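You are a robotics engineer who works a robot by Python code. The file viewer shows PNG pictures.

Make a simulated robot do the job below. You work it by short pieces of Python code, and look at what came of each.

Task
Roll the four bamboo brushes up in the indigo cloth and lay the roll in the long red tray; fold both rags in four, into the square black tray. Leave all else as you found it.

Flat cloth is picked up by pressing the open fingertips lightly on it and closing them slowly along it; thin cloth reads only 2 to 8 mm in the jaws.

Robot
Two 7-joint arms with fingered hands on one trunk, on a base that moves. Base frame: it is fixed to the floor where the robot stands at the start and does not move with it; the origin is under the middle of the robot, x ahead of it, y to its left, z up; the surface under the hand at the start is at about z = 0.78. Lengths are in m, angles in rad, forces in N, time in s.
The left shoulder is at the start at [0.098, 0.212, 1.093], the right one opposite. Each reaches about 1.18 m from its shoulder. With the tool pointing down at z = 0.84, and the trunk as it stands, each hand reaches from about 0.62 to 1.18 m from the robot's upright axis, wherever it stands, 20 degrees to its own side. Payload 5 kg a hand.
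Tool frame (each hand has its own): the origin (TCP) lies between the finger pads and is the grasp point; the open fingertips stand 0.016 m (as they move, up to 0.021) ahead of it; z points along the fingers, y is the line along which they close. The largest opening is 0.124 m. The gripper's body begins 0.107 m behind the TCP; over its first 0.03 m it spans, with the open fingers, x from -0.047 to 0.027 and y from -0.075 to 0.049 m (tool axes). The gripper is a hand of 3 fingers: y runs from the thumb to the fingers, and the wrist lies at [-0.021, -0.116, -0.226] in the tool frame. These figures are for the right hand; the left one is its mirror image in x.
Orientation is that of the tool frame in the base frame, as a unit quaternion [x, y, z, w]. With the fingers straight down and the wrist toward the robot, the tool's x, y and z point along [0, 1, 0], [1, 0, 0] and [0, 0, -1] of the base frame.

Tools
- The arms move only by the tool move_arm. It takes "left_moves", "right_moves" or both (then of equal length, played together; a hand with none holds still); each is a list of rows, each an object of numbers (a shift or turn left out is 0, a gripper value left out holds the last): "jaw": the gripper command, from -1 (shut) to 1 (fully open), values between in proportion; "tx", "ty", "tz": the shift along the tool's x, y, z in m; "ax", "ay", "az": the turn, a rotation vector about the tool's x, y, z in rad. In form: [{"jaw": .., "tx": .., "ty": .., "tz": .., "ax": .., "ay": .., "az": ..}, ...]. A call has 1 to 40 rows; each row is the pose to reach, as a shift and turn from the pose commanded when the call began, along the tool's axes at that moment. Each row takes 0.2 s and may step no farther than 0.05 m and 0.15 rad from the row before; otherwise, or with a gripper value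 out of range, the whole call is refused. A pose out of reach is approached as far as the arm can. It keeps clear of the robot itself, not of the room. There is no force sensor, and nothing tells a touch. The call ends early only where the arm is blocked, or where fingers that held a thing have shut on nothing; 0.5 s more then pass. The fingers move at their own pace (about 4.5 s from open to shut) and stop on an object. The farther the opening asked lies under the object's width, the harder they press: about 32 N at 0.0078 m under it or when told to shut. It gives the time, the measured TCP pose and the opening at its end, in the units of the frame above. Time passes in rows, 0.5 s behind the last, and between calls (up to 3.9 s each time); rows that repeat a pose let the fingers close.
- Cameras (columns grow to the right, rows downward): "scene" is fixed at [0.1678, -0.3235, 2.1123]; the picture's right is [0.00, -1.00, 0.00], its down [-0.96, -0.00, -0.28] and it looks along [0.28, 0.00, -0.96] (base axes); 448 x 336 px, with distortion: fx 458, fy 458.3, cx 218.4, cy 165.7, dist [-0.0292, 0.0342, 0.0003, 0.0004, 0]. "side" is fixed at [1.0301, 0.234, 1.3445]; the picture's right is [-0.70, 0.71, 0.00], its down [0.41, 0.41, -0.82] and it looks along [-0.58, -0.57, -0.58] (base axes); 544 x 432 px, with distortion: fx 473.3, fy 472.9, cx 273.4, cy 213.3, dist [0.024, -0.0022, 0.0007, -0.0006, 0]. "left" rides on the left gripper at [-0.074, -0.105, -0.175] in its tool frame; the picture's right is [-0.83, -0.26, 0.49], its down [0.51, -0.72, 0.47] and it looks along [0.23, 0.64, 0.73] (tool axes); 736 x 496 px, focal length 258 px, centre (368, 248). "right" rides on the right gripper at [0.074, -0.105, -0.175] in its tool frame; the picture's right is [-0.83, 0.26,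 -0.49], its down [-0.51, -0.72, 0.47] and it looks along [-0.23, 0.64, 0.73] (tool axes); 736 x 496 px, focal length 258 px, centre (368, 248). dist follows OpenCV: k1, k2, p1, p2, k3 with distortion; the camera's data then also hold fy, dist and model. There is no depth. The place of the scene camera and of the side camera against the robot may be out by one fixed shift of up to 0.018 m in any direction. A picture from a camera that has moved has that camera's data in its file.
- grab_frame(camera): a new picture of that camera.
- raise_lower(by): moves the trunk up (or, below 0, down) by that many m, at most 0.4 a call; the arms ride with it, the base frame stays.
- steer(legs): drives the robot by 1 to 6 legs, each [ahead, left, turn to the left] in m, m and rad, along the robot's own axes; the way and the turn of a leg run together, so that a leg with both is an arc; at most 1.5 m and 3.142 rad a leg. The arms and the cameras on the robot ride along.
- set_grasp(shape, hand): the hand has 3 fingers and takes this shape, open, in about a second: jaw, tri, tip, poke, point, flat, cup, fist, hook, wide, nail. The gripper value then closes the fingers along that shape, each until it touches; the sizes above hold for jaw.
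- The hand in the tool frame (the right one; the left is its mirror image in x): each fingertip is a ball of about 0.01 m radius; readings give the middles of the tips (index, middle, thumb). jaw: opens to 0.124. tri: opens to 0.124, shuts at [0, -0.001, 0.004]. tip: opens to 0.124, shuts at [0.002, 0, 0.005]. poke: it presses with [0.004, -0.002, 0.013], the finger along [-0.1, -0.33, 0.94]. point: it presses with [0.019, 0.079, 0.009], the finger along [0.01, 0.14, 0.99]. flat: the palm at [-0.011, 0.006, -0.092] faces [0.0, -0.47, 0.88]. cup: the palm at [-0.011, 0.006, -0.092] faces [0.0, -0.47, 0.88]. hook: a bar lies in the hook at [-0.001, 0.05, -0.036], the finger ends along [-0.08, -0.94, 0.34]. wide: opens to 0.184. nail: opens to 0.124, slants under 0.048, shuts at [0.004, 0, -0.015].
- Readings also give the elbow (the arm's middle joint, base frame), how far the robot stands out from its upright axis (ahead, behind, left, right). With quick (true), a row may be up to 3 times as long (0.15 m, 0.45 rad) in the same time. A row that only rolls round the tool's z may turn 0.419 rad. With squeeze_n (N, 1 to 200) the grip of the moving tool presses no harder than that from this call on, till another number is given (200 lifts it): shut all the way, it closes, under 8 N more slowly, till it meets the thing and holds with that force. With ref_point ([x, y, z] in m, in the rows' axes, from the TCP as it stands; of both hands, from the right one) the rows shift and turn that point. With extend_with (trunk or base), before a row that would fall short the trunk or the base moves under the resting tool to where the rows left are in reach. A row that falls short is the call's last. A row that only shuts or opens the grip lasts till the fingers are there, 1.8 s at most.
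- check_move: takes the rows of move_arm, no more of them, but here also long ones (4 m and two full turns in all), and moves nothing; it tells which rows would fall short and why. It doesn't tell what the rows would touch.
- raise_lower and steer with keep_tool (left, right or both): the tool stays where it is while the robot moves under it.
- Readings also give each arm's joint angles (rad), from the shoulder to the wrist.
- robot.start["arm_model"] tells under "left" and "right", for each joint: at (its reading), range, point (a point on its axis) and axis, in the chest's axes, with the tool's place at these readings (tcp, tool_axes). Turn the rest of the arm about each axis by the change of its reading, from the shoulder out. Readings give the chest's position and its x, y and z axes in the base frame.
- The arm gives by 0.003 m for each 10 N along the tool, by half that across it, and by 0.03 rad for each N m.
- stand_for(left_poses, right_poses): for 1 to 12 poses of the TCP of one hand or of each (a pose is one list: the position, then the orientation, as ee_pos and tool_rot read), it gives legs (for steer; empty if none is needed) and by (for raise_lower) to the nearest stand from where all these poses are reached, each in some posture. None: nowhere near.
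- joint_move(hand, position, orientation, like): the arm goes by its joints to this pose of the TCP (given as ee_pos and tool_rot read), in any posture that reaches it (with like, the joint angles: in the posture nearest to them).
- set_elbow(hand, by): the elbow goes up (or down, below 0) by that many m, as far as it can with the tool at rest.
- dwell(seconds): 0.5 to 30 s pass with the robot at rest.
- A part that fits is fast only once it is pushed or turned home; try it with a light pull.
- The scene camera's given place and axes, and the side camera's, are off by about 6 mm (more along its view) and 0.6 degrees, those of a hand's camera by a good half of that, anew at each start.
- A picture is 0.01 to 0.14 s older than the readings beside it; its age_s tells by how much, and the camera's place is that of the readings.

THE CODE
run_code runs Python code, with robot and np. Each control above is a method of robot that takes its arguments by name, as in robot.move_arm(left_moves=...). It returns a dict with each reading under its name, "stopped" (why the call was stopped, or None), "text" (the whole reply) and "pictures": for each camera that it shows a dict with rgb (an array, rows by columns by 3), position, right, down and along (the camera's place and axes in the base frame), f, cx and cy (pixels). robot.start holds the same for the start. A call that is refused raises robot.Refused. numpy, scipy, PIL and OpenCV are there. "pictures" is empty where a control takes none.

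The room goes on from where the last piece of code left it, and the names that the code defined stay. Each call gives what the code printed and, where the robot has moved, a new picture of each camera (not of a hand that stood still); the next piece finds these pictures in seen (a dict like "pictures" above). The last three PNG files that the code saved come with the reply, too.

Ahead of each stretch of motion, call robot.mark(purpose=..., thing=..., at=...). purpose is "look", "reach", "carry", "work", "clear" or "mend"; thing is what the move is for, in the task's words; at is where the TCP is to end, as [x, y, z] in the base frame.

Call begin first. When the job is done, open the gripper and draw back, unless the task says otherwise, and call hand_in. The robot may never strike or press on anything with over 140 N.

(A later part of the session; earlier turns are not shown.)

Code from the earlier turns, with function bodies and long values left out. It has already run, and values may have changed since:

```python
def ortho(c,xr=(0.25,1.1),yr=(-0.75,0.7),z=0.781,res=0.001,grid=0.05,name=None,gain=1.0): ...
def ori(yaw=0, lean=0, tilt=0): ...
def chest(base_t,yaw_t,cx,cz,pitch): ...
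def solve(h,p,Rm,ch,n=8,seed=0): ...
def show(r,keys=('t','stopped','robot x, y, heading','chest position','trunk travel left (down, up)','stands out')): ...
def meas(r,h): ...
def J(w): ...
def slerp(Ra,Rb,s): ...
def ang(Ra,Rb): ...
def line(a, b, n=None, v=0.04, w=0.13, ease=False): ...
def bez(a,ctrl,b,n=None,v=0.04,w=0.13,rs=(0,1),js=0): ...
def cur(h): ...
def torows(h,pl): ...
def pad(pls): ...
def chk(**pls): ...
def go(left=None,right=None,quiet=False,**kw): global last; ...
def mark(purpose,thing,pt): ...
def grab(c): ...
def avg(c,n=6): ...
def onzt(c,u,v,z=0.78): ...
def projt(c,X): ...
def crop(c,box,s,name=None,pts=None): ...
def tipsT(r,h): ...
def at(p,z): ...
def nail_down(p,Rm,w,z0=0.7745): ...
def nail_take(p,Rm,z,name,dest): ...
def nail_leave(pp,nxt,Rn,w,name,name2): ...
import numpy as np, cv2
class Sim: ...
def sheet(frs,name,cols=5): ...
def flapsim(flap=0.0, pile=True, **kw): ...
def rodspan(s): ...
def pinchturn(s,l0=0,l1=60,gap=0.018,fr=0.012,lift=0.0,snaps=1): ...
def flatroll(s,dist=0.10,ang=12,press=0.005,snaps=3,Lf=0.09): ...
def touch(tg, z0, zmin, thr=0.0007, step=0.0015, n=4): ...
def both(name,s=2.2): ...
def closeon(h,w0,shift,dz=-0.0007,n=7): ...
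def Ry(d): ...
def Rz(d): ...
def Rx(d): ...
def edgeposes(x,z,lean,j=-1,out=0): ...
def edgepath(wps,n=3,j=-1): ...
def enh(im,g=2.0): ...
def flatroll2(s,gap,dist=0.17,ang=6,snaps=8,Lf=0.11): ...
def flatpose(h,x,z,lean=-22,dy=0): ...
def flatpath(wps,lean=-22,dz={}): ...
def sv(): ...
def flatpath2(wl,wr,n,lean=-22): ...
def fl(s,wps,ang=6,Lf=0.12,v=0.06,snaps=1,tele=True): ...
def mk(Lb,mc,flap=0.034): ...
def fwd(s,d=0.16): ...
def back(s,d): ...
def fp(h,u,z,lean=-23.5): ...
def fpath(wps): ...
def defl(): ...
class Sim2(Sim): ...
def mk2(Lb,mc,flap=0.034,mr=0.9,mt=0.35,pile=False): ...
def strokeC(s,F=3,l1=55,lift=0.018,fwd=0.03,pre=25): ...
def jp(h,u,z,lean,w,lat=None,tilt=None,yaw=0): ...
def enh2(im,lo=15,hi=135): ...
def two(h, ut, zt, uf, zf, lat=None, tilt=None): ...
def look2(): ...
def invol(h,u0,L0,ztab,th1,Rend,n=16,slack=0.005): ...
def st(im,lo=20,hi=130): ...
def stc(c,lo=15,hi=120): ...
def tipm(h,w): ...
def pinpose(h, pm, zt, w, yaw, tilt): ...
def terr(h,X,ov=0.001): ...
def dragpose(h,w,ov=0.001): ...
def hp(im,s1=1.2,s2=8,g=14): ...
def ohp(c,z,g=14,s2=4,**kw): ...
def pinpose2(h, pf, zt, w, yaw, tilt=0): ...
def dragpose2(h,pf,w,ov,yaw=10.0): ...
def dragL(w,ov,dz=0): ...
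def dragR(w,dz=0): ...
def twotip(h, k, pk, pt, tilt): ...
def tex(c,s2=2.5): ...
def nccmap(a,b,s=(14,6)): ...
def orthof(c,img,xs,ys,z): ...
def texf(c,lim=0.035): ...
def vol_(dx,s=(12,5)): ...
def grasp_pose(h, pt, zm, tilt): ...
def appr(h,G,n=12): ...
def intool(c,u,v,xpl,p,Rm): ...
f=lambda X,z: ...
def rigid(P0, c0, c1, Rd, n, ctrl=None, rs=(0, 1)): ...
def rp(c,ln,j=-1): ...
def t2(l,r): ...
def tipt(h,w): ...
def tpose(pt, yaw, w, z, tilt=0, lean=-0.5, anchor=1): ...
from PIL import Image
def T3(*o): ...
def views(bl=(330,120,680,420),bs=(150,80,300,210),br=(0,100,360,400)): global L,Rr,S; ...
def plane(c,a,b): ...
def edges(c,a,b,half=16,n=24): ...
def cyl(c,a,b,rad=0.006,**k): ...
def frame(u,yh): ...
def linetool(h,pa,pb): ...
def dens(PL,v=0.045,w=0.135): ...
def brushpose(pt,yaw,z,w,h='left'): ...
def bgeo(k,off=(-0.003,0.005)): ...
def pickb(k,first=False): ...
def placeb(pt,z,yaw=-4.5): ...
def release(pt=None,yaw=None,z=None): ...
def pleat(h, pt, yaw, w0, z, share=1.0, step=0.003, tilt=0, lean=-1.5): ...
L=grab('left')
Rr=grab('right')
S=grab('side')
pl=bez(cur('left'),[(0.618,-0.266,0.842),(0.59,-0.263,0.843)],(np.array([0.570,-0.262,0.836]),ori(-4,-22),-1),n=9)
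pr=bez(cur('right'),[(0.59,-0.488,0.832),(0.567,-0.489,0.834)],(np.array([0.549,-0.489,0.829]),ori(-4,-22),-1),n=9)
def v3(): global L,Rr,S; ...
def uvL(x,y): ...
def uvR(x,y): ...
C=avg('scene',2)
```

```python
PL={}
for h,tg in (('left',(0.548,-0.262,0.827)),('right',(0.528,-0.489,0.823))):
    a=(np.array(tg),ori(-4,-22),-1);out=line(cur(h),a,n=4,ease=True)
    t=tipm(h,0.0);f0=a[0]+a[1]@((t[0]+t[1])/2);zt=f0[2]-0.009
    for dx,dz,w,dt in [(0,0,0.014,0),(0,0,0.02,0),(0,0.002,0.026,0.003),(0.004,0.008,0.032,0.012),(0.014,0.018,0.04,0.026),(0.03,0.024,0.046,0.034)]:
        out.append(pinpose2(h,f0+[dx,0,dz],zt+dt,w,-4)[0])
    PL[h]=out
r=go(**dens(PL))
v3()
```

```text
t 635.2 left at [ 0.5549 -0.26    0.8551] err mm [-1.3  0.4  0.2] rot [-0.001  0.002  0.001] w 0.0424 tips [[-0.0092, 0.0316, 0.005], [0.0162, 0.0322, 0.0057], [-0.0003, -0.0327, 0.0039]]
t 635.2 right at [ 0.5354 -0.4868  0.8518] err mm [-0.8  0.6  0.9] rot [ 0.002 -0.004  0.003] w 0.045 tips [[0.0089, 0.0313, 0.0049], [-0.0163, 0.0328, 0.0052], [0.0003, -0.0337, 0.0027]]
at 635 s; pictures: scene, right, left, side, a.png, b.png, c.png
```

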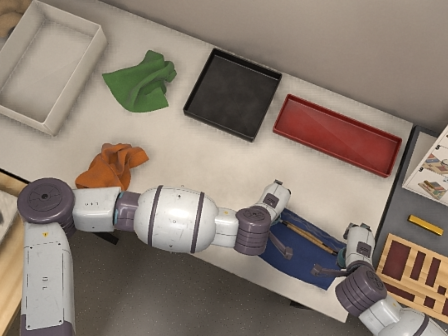

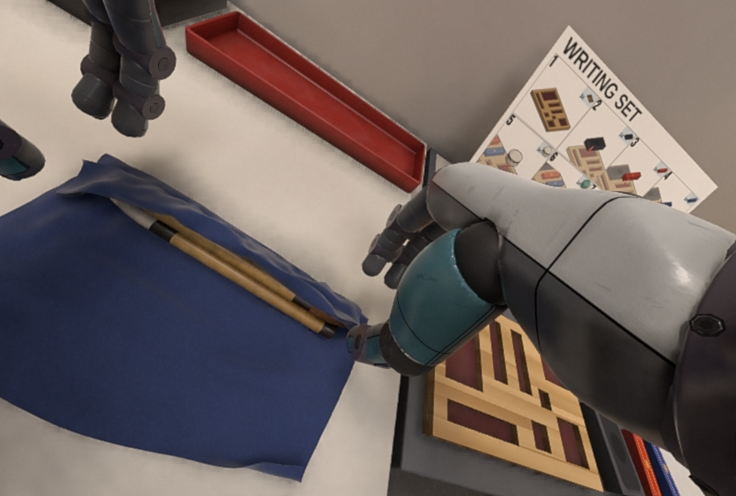

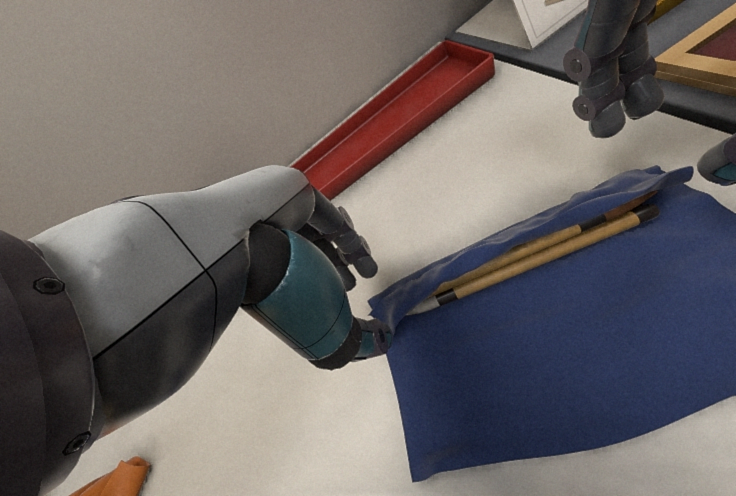

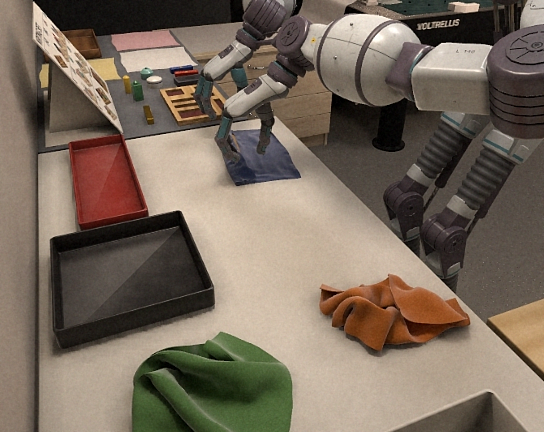

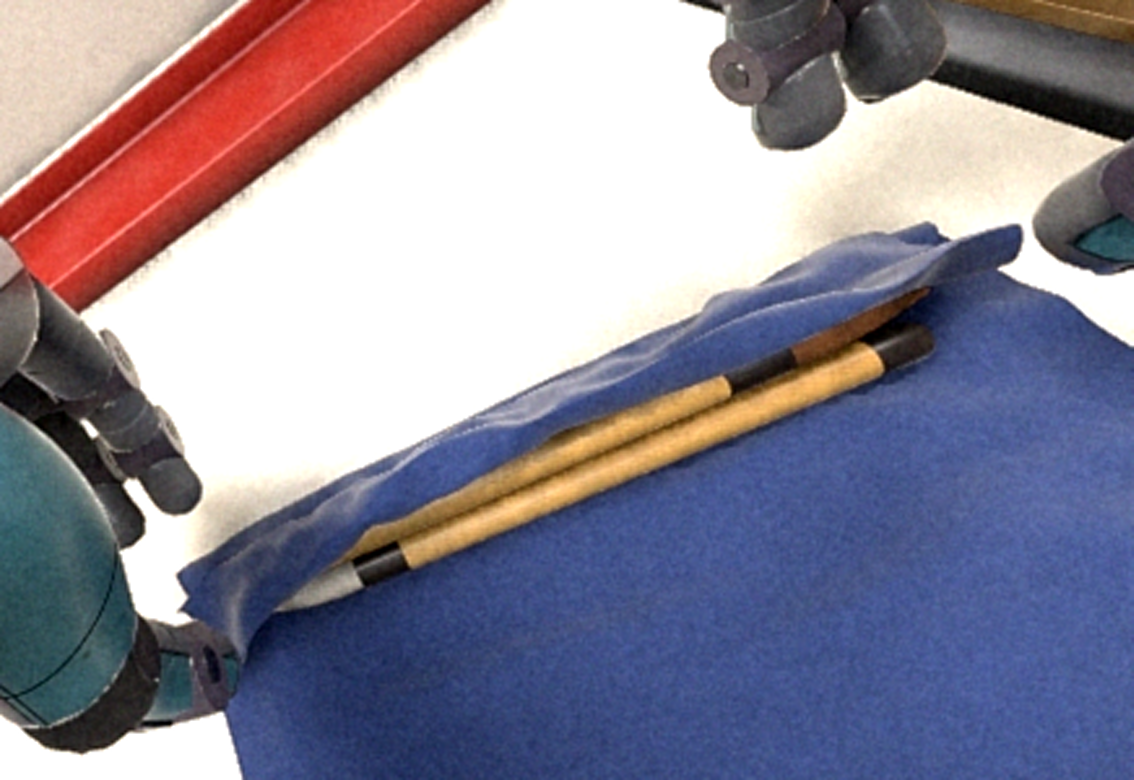

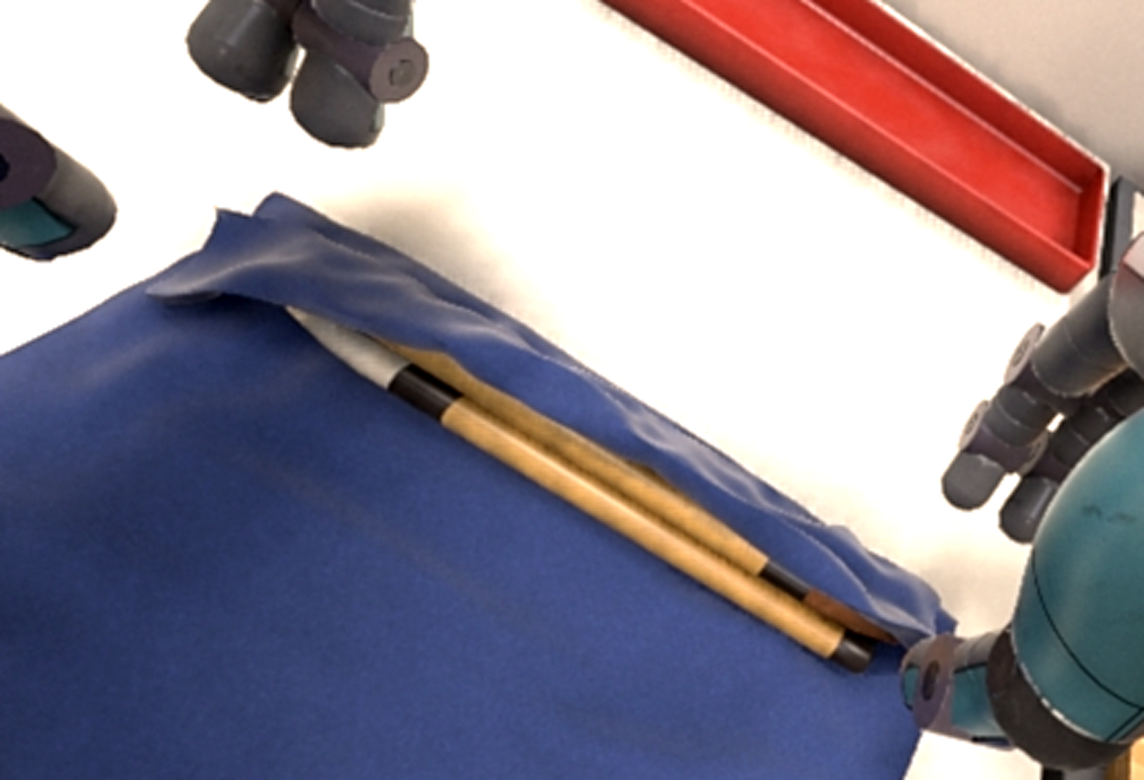

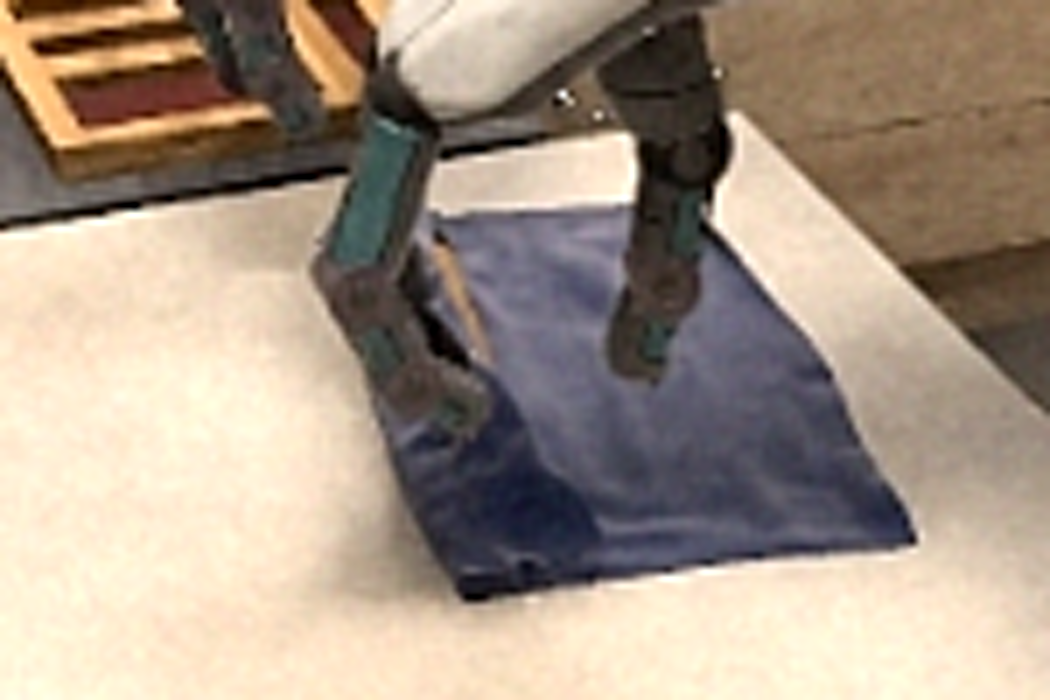

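```python
L=avg('left',5);Rr=avg('right',5);C=avg('scene',5)
for nm,a,b in [('hem L corner',(181,611),(217,209)),('fold L',(177,576),(276,193)),('apex L',(243,665),(146,292)),('C butt',(928,338),(862,657))]:
    print(nm,T3((L,*uvL(*a)),(Rr,*uvR(*b))))
a=ortho(stc(L,25,110),xr=(0.50,0.62),yr=(-0.53,-0.22),z=0.808,res=0.00025,grid=0.02)
b=ortho(stc(Rr,25,110),xr=(0.50,0.62),yr=(-0.53,-0.22),z=0.805,res=0.00025,grid=0.02)
Image.fromarray(np.vstack([a,b])).save('/tmp/a.png')
ortho(stc(C,25,130),xr=(0.50,0.62),yr=(-0.53,-0.22),z=0.805,res=0.00025,grid=0.02,name='/tmp/b.png')
```

```text
hem L corner (array([ 0.5723, -0.2381,  0.7981]), [0.0015, 0.0015])
fold L (array([ 0.5893, -0.2406,  0.7947]), [0.0014, 0.0014])
apex L (array([ 0.5323, -0.2584,  0.8143]), [0.0024, 0.0024])
C butt (array([ 0.5204, -0.4785,  0.7973]), [0.001, 0.001])
at 635 s; pictures: a.png, b.png
```

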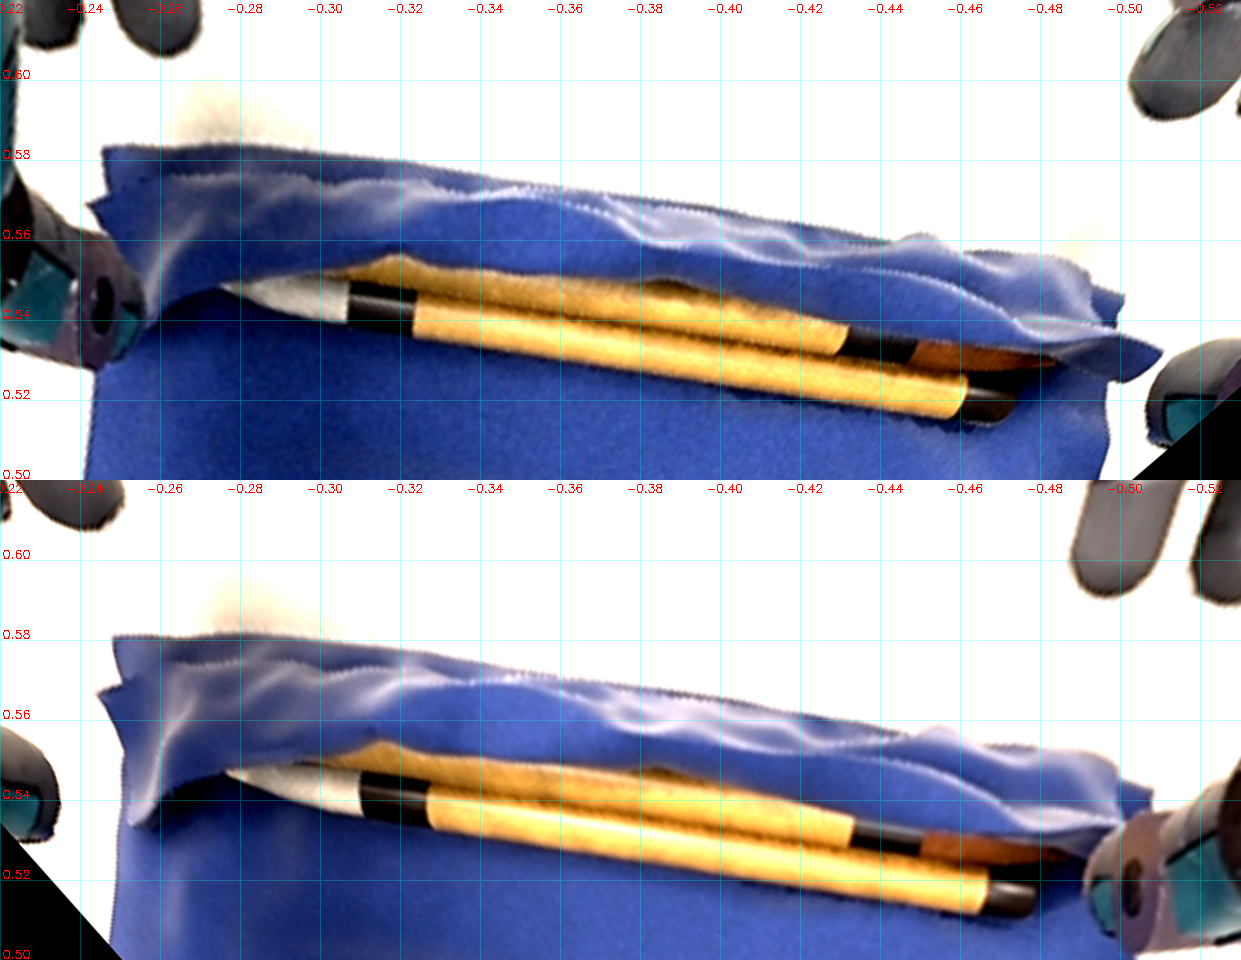

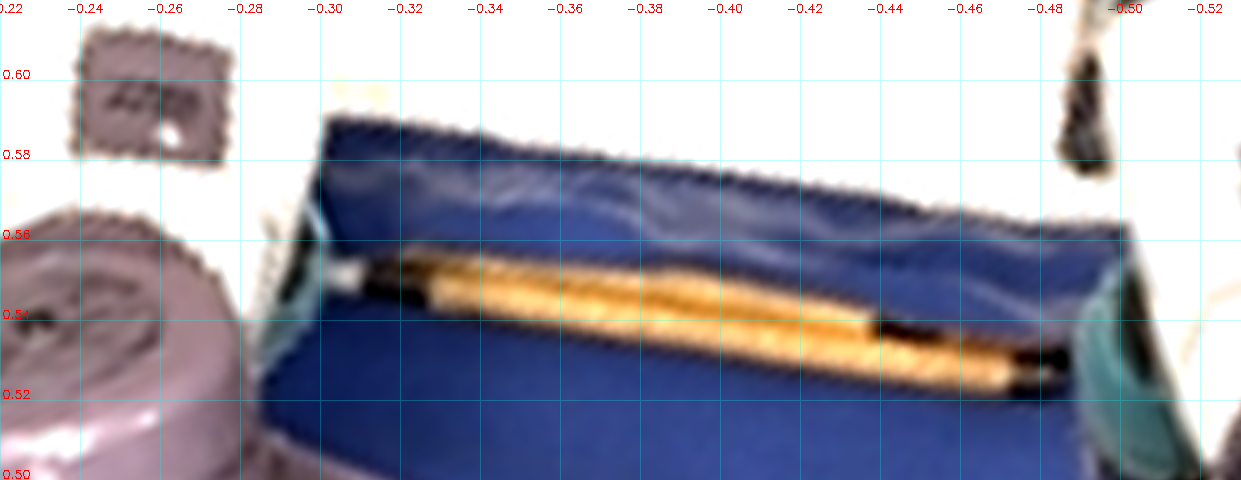

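```python
mark('work','indigo cloth',(0.545,-0.385,0.81))
pl=bez(cur('left'),[(0.53,-0.21,0.88)],(np.array([0.46,-0.15,0.87]),ori(-10,-1.5),J(0.04)),n=8)
pr=[cur('right')]*2+bez(cur('right'),[(0.54,-0.44,0.87)],(np.array([0.548,-0.385,0.85]),ori(-6.5,10),J(0.045)),n=7)
r=go(left=pl,right=pr)
S=avg('side',10);L=avg('left',5);Rr=avg('right',5)
crop(stc(S,15,150),(200,125,275,192),14,'/tmp/a.png');crop(stc(L,15,130),(400,120,640,300),5,'/tmp/b.png');crop(stc(Rr,15,130),(160,180,460,400),4,'/tmp/c.png')
```

```text
t 637.5 left at [ 0.4593 -0.1499  0.8698] err mm [-0.7  0.1 -0.2] rot [ 0.001 -0.002  0.002] w 0.042 tips [[-0.0092, 0.0298, 0.0051], [0.0162, 0.0298, 0.0048], [-0.0004, -0.0321, 0.0032]]
t 637.5 right at [ 0.548  -0.3844  0.8502] err mm [-0.   0.6  0.2] rot [-0.001 -0.003  0.002] w 0.0455 tips [[0.0089, 0.0313, 0.0049], [-0.0163, 0.0328, 0.0052], [0.0003, -0.0337, 0.0027]]
at 637 s; pictures: scene, right, left, side, a.png, b.png, c.png
```

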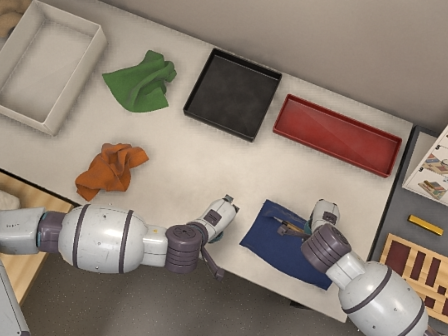

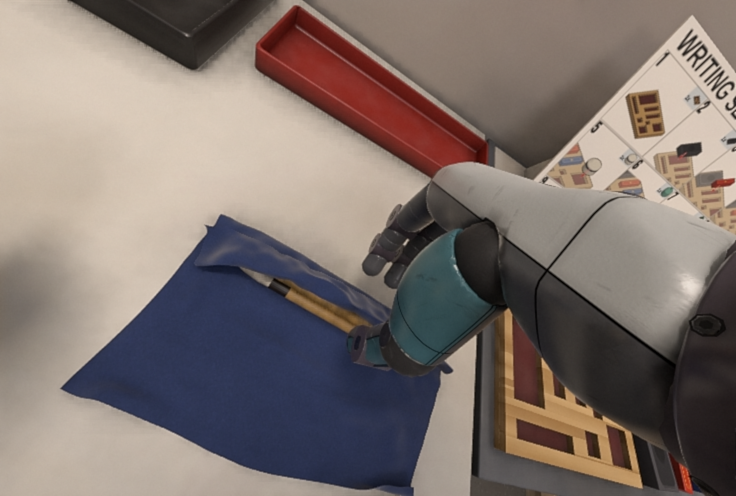

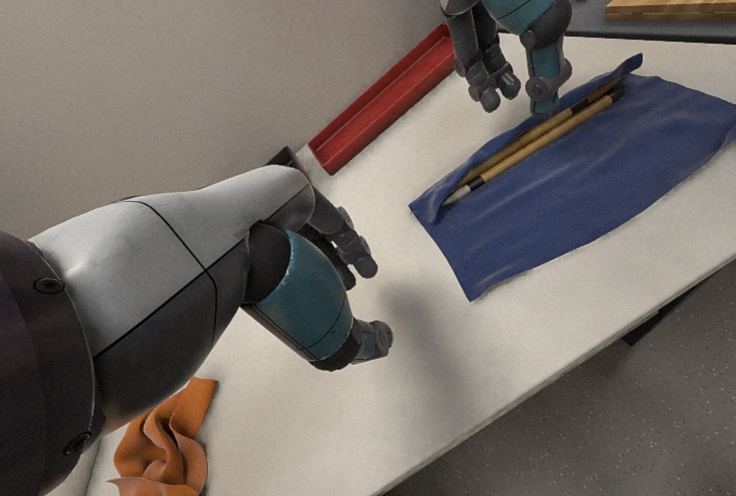

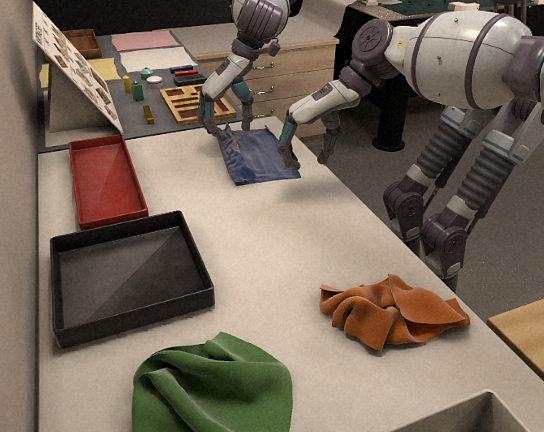

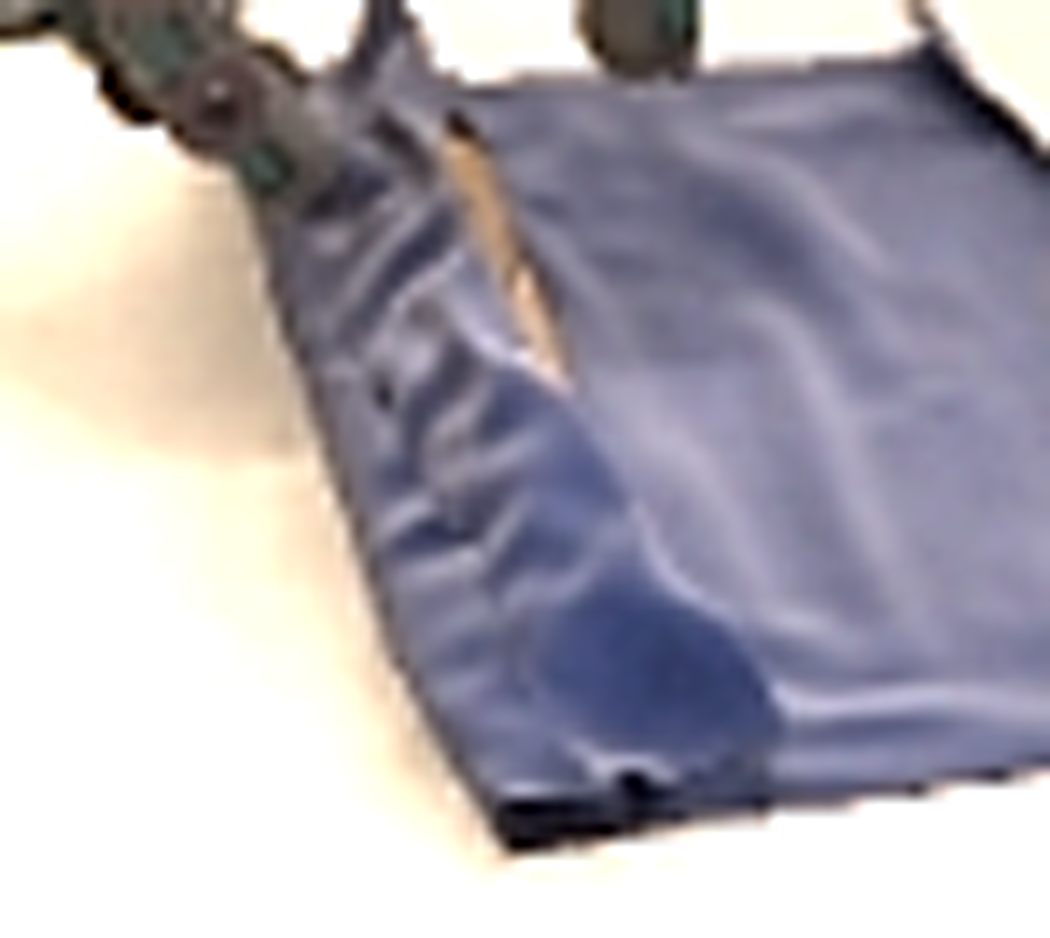

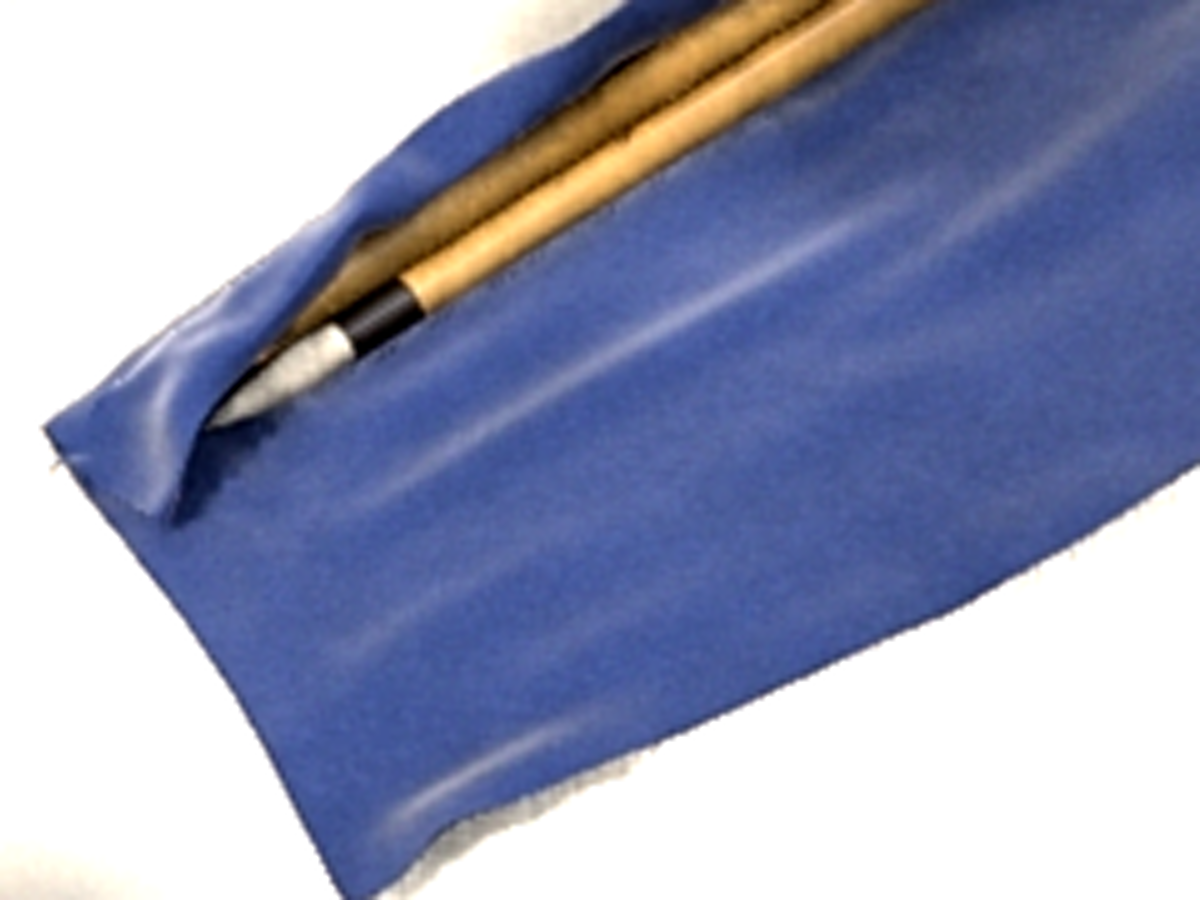

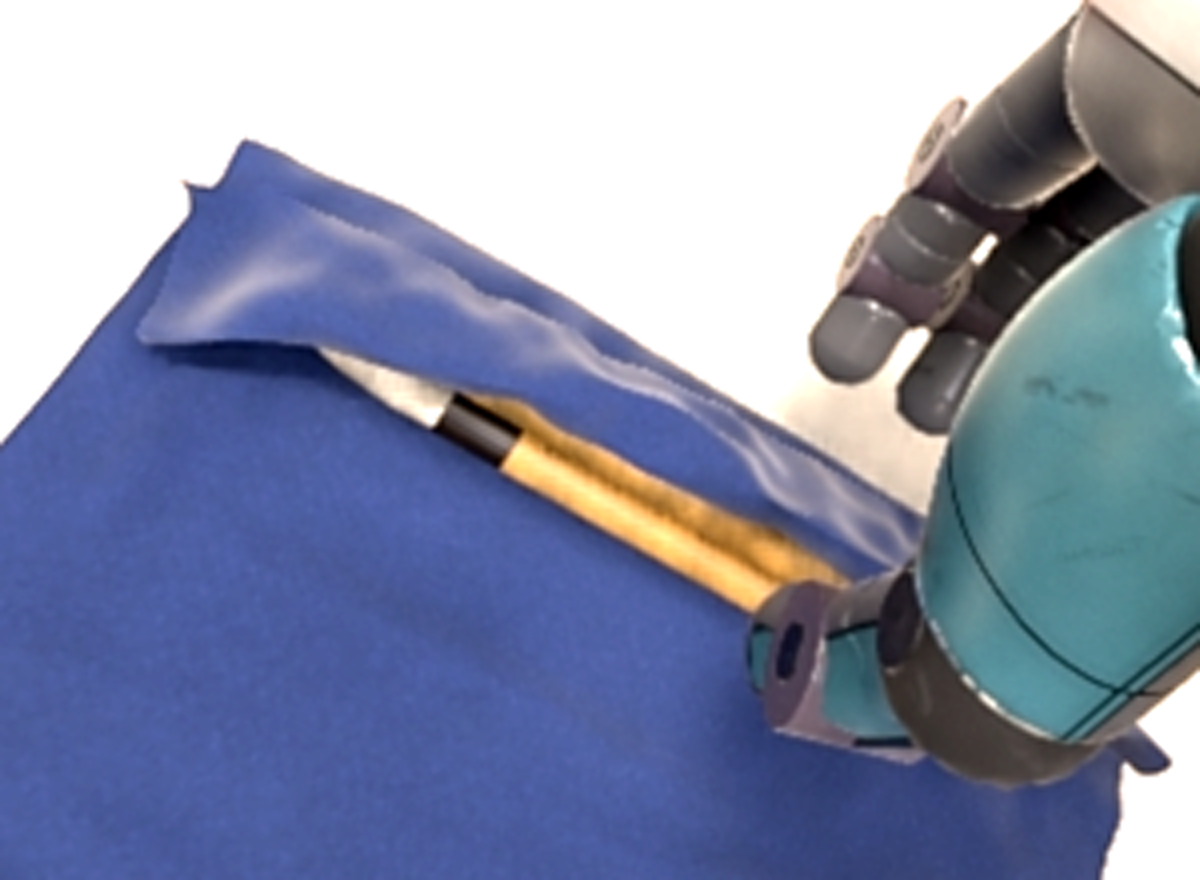

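```python
yw=-6.5;eu_=np.array([np.cos(np.radians(yw)),np.sin(np.radians(yw)),0])
def fp(h,x,z,y0,w=0.055,dt=0.0,zt=None,tilt=0):
    # fingers' midpoint at X=x (measured at Y=y0) along the bundle normal
    pf=np.array([0.55,y0,z])+eu_*(x-0.55)
    return pinpose2(h,pf,(max(z,0.80)+dt) if zt is None else zt,w,yw,tilt)[0]
y0=-0.385
a=fp('right',0.588,0.801,y0)
pr=bez(cur('right'),[a[0]+[0.004,0,0.03]],a,n=6)
pr+=[fp('right',x,z,y0) for x,z in [(0.582,0.803),(0.577,0.807),(0.572,0.8115),(0.566,0.8155),(0.560,0.8185)]]
r=go(right=pr)
def v4():
    global L,Rr,S
    S=avg('side',4);L=avg('left',2);Rr=avg('right',2)
    crop(stc(S,15,150),(200,115,275,192),12,'/tmp/a.png');crop(stc(L,15,130),(400,50,660,240),4.5,'/tmp/b.png');crop(stc(Rr,15,130),(160,160,460,380),4,'/tmp/c.png')
v4()
```

```text
t 640.1 right at [ 0.5229 -0.3775  0.8226] err mm [-0.4  0.8 -0.2] rot [0.    0.002 0.   ] w 0.0538 tips [[0.0093, 0.0372, 0.005], [-0.0157, 0.0367, 0.0056], [0.0005, -0.038, 0.0033]]
at 640 s; pictures: scene, right, side, a.png, b.png, c.png
```

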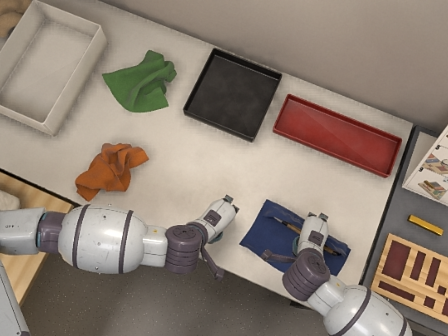

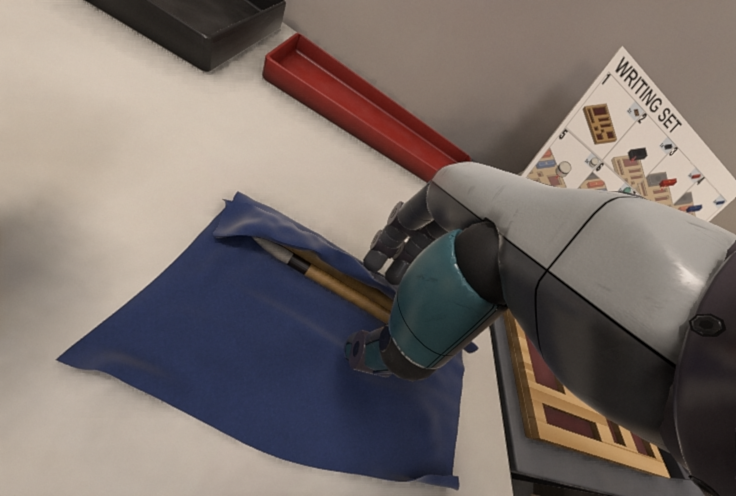

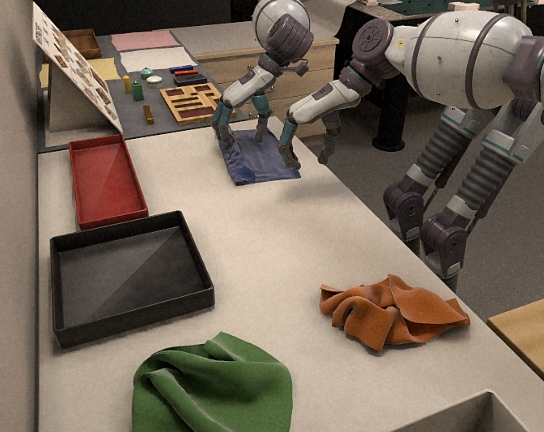

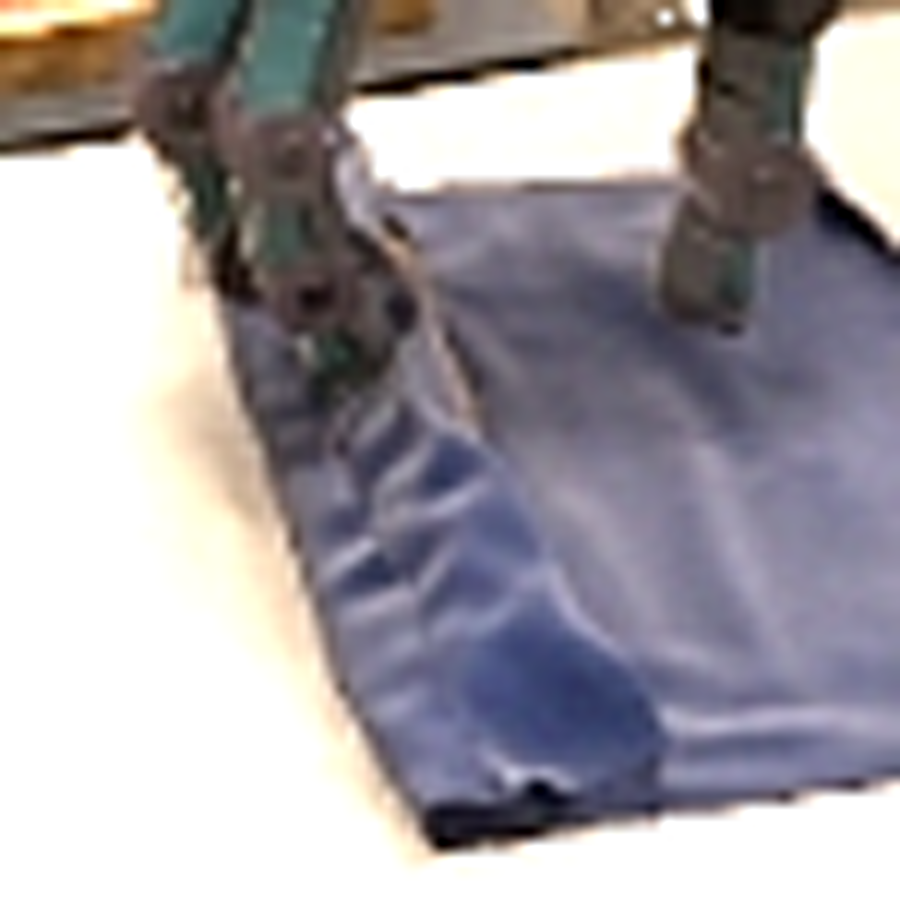

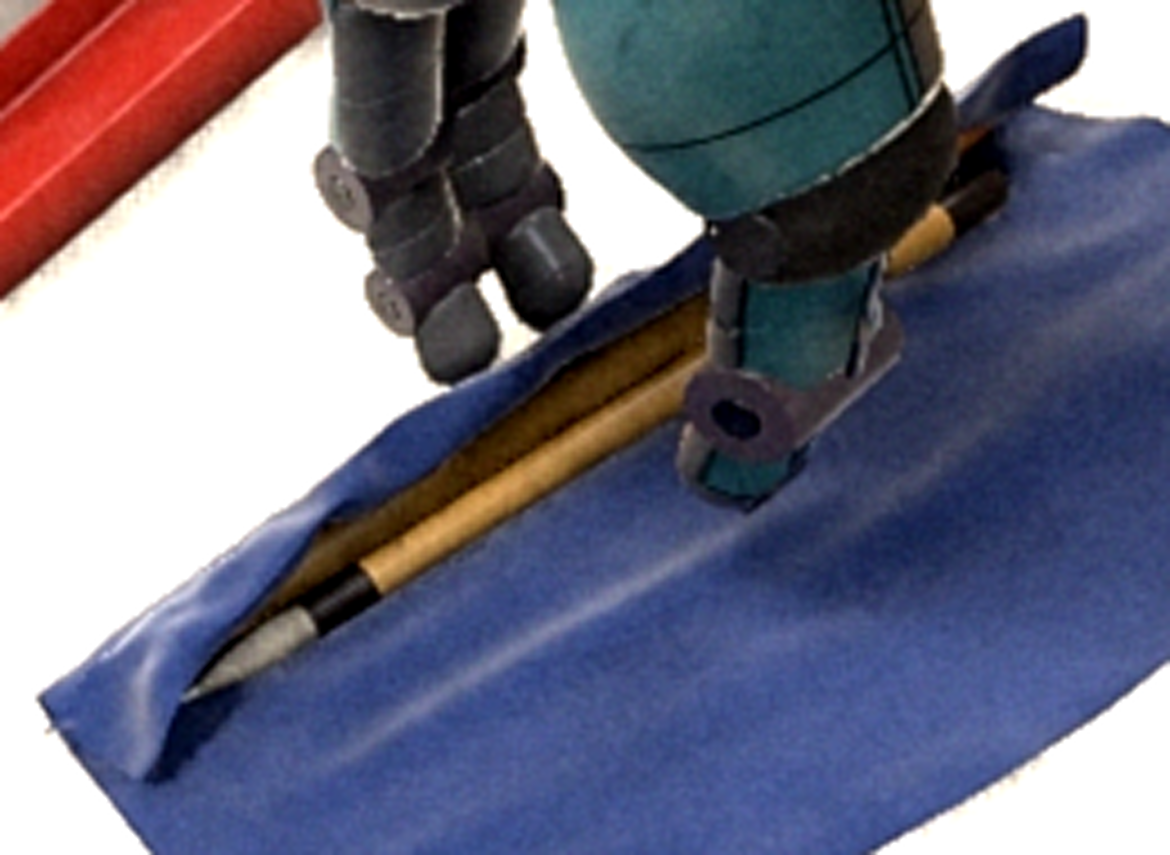

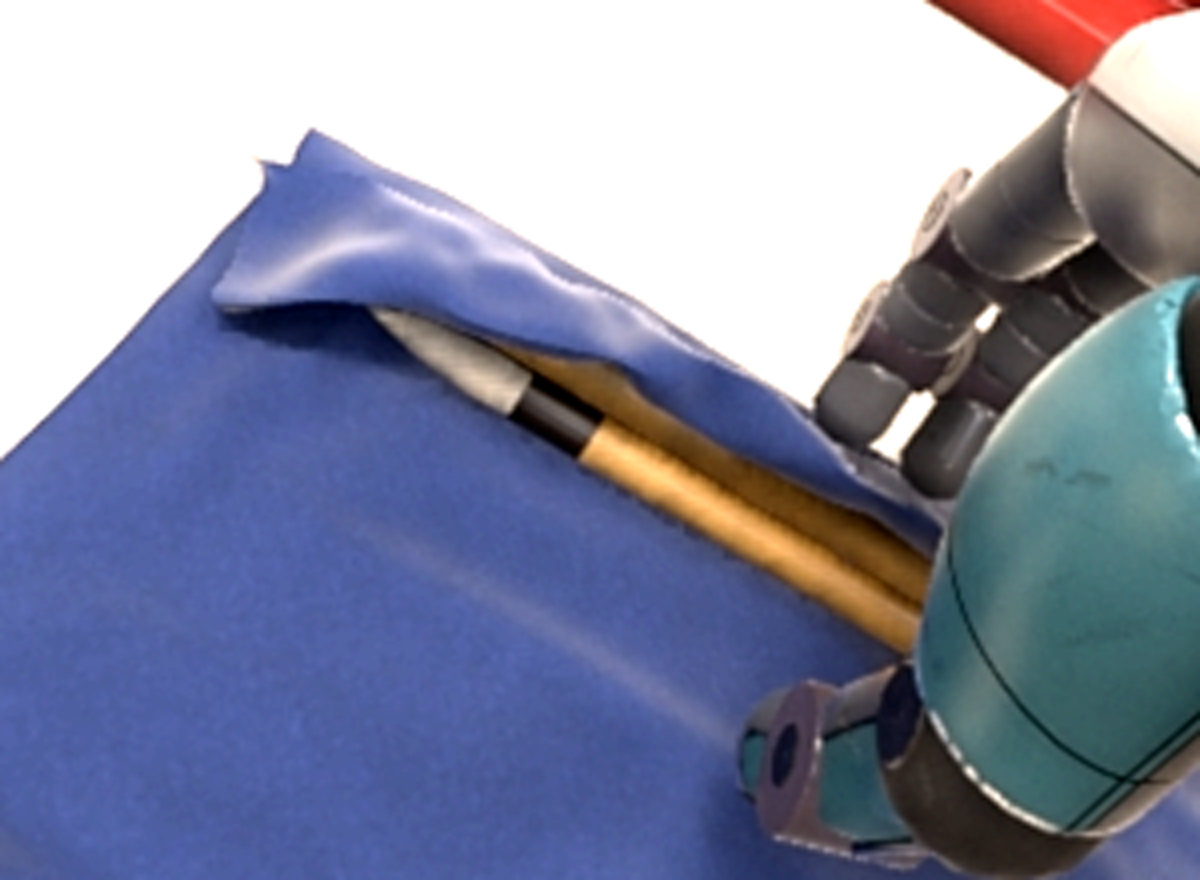

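```python
pr=[fp('right',x,z,y0) for x,z in [(0.575,0.82),(0.588,0.81),(0.591,0.798),(0.586,0.795),(0.581,0.7975),(0.576,0.8015),(0.570,0.8055),(0.564,0.808),(0.558,0.8105),(0.552,0.8135)]]
r=go(right=pr);print(tipsT(r,'right'))
v4()
```

```text
t 642.4 right at [ 0.5153 -0.3772  0.8179] err mm [0.  0.2 0.1] rot [-0.002 -0.001  0.001] w 0.0538 tips [[0.0093, 0.0372, 0.005], [-0.0157, 0.0367, 0.0056], [0.0005, -0.038, 0.0033]]
[[ 0.5534 -0.3721  0.8136]
 [ 0.5501 -0.3969  0.8131]
 [ 0.4777 -0.3724  0.8139]]
at 642 s; pictures: scene, right, side, a.png, b.png, c.png
```

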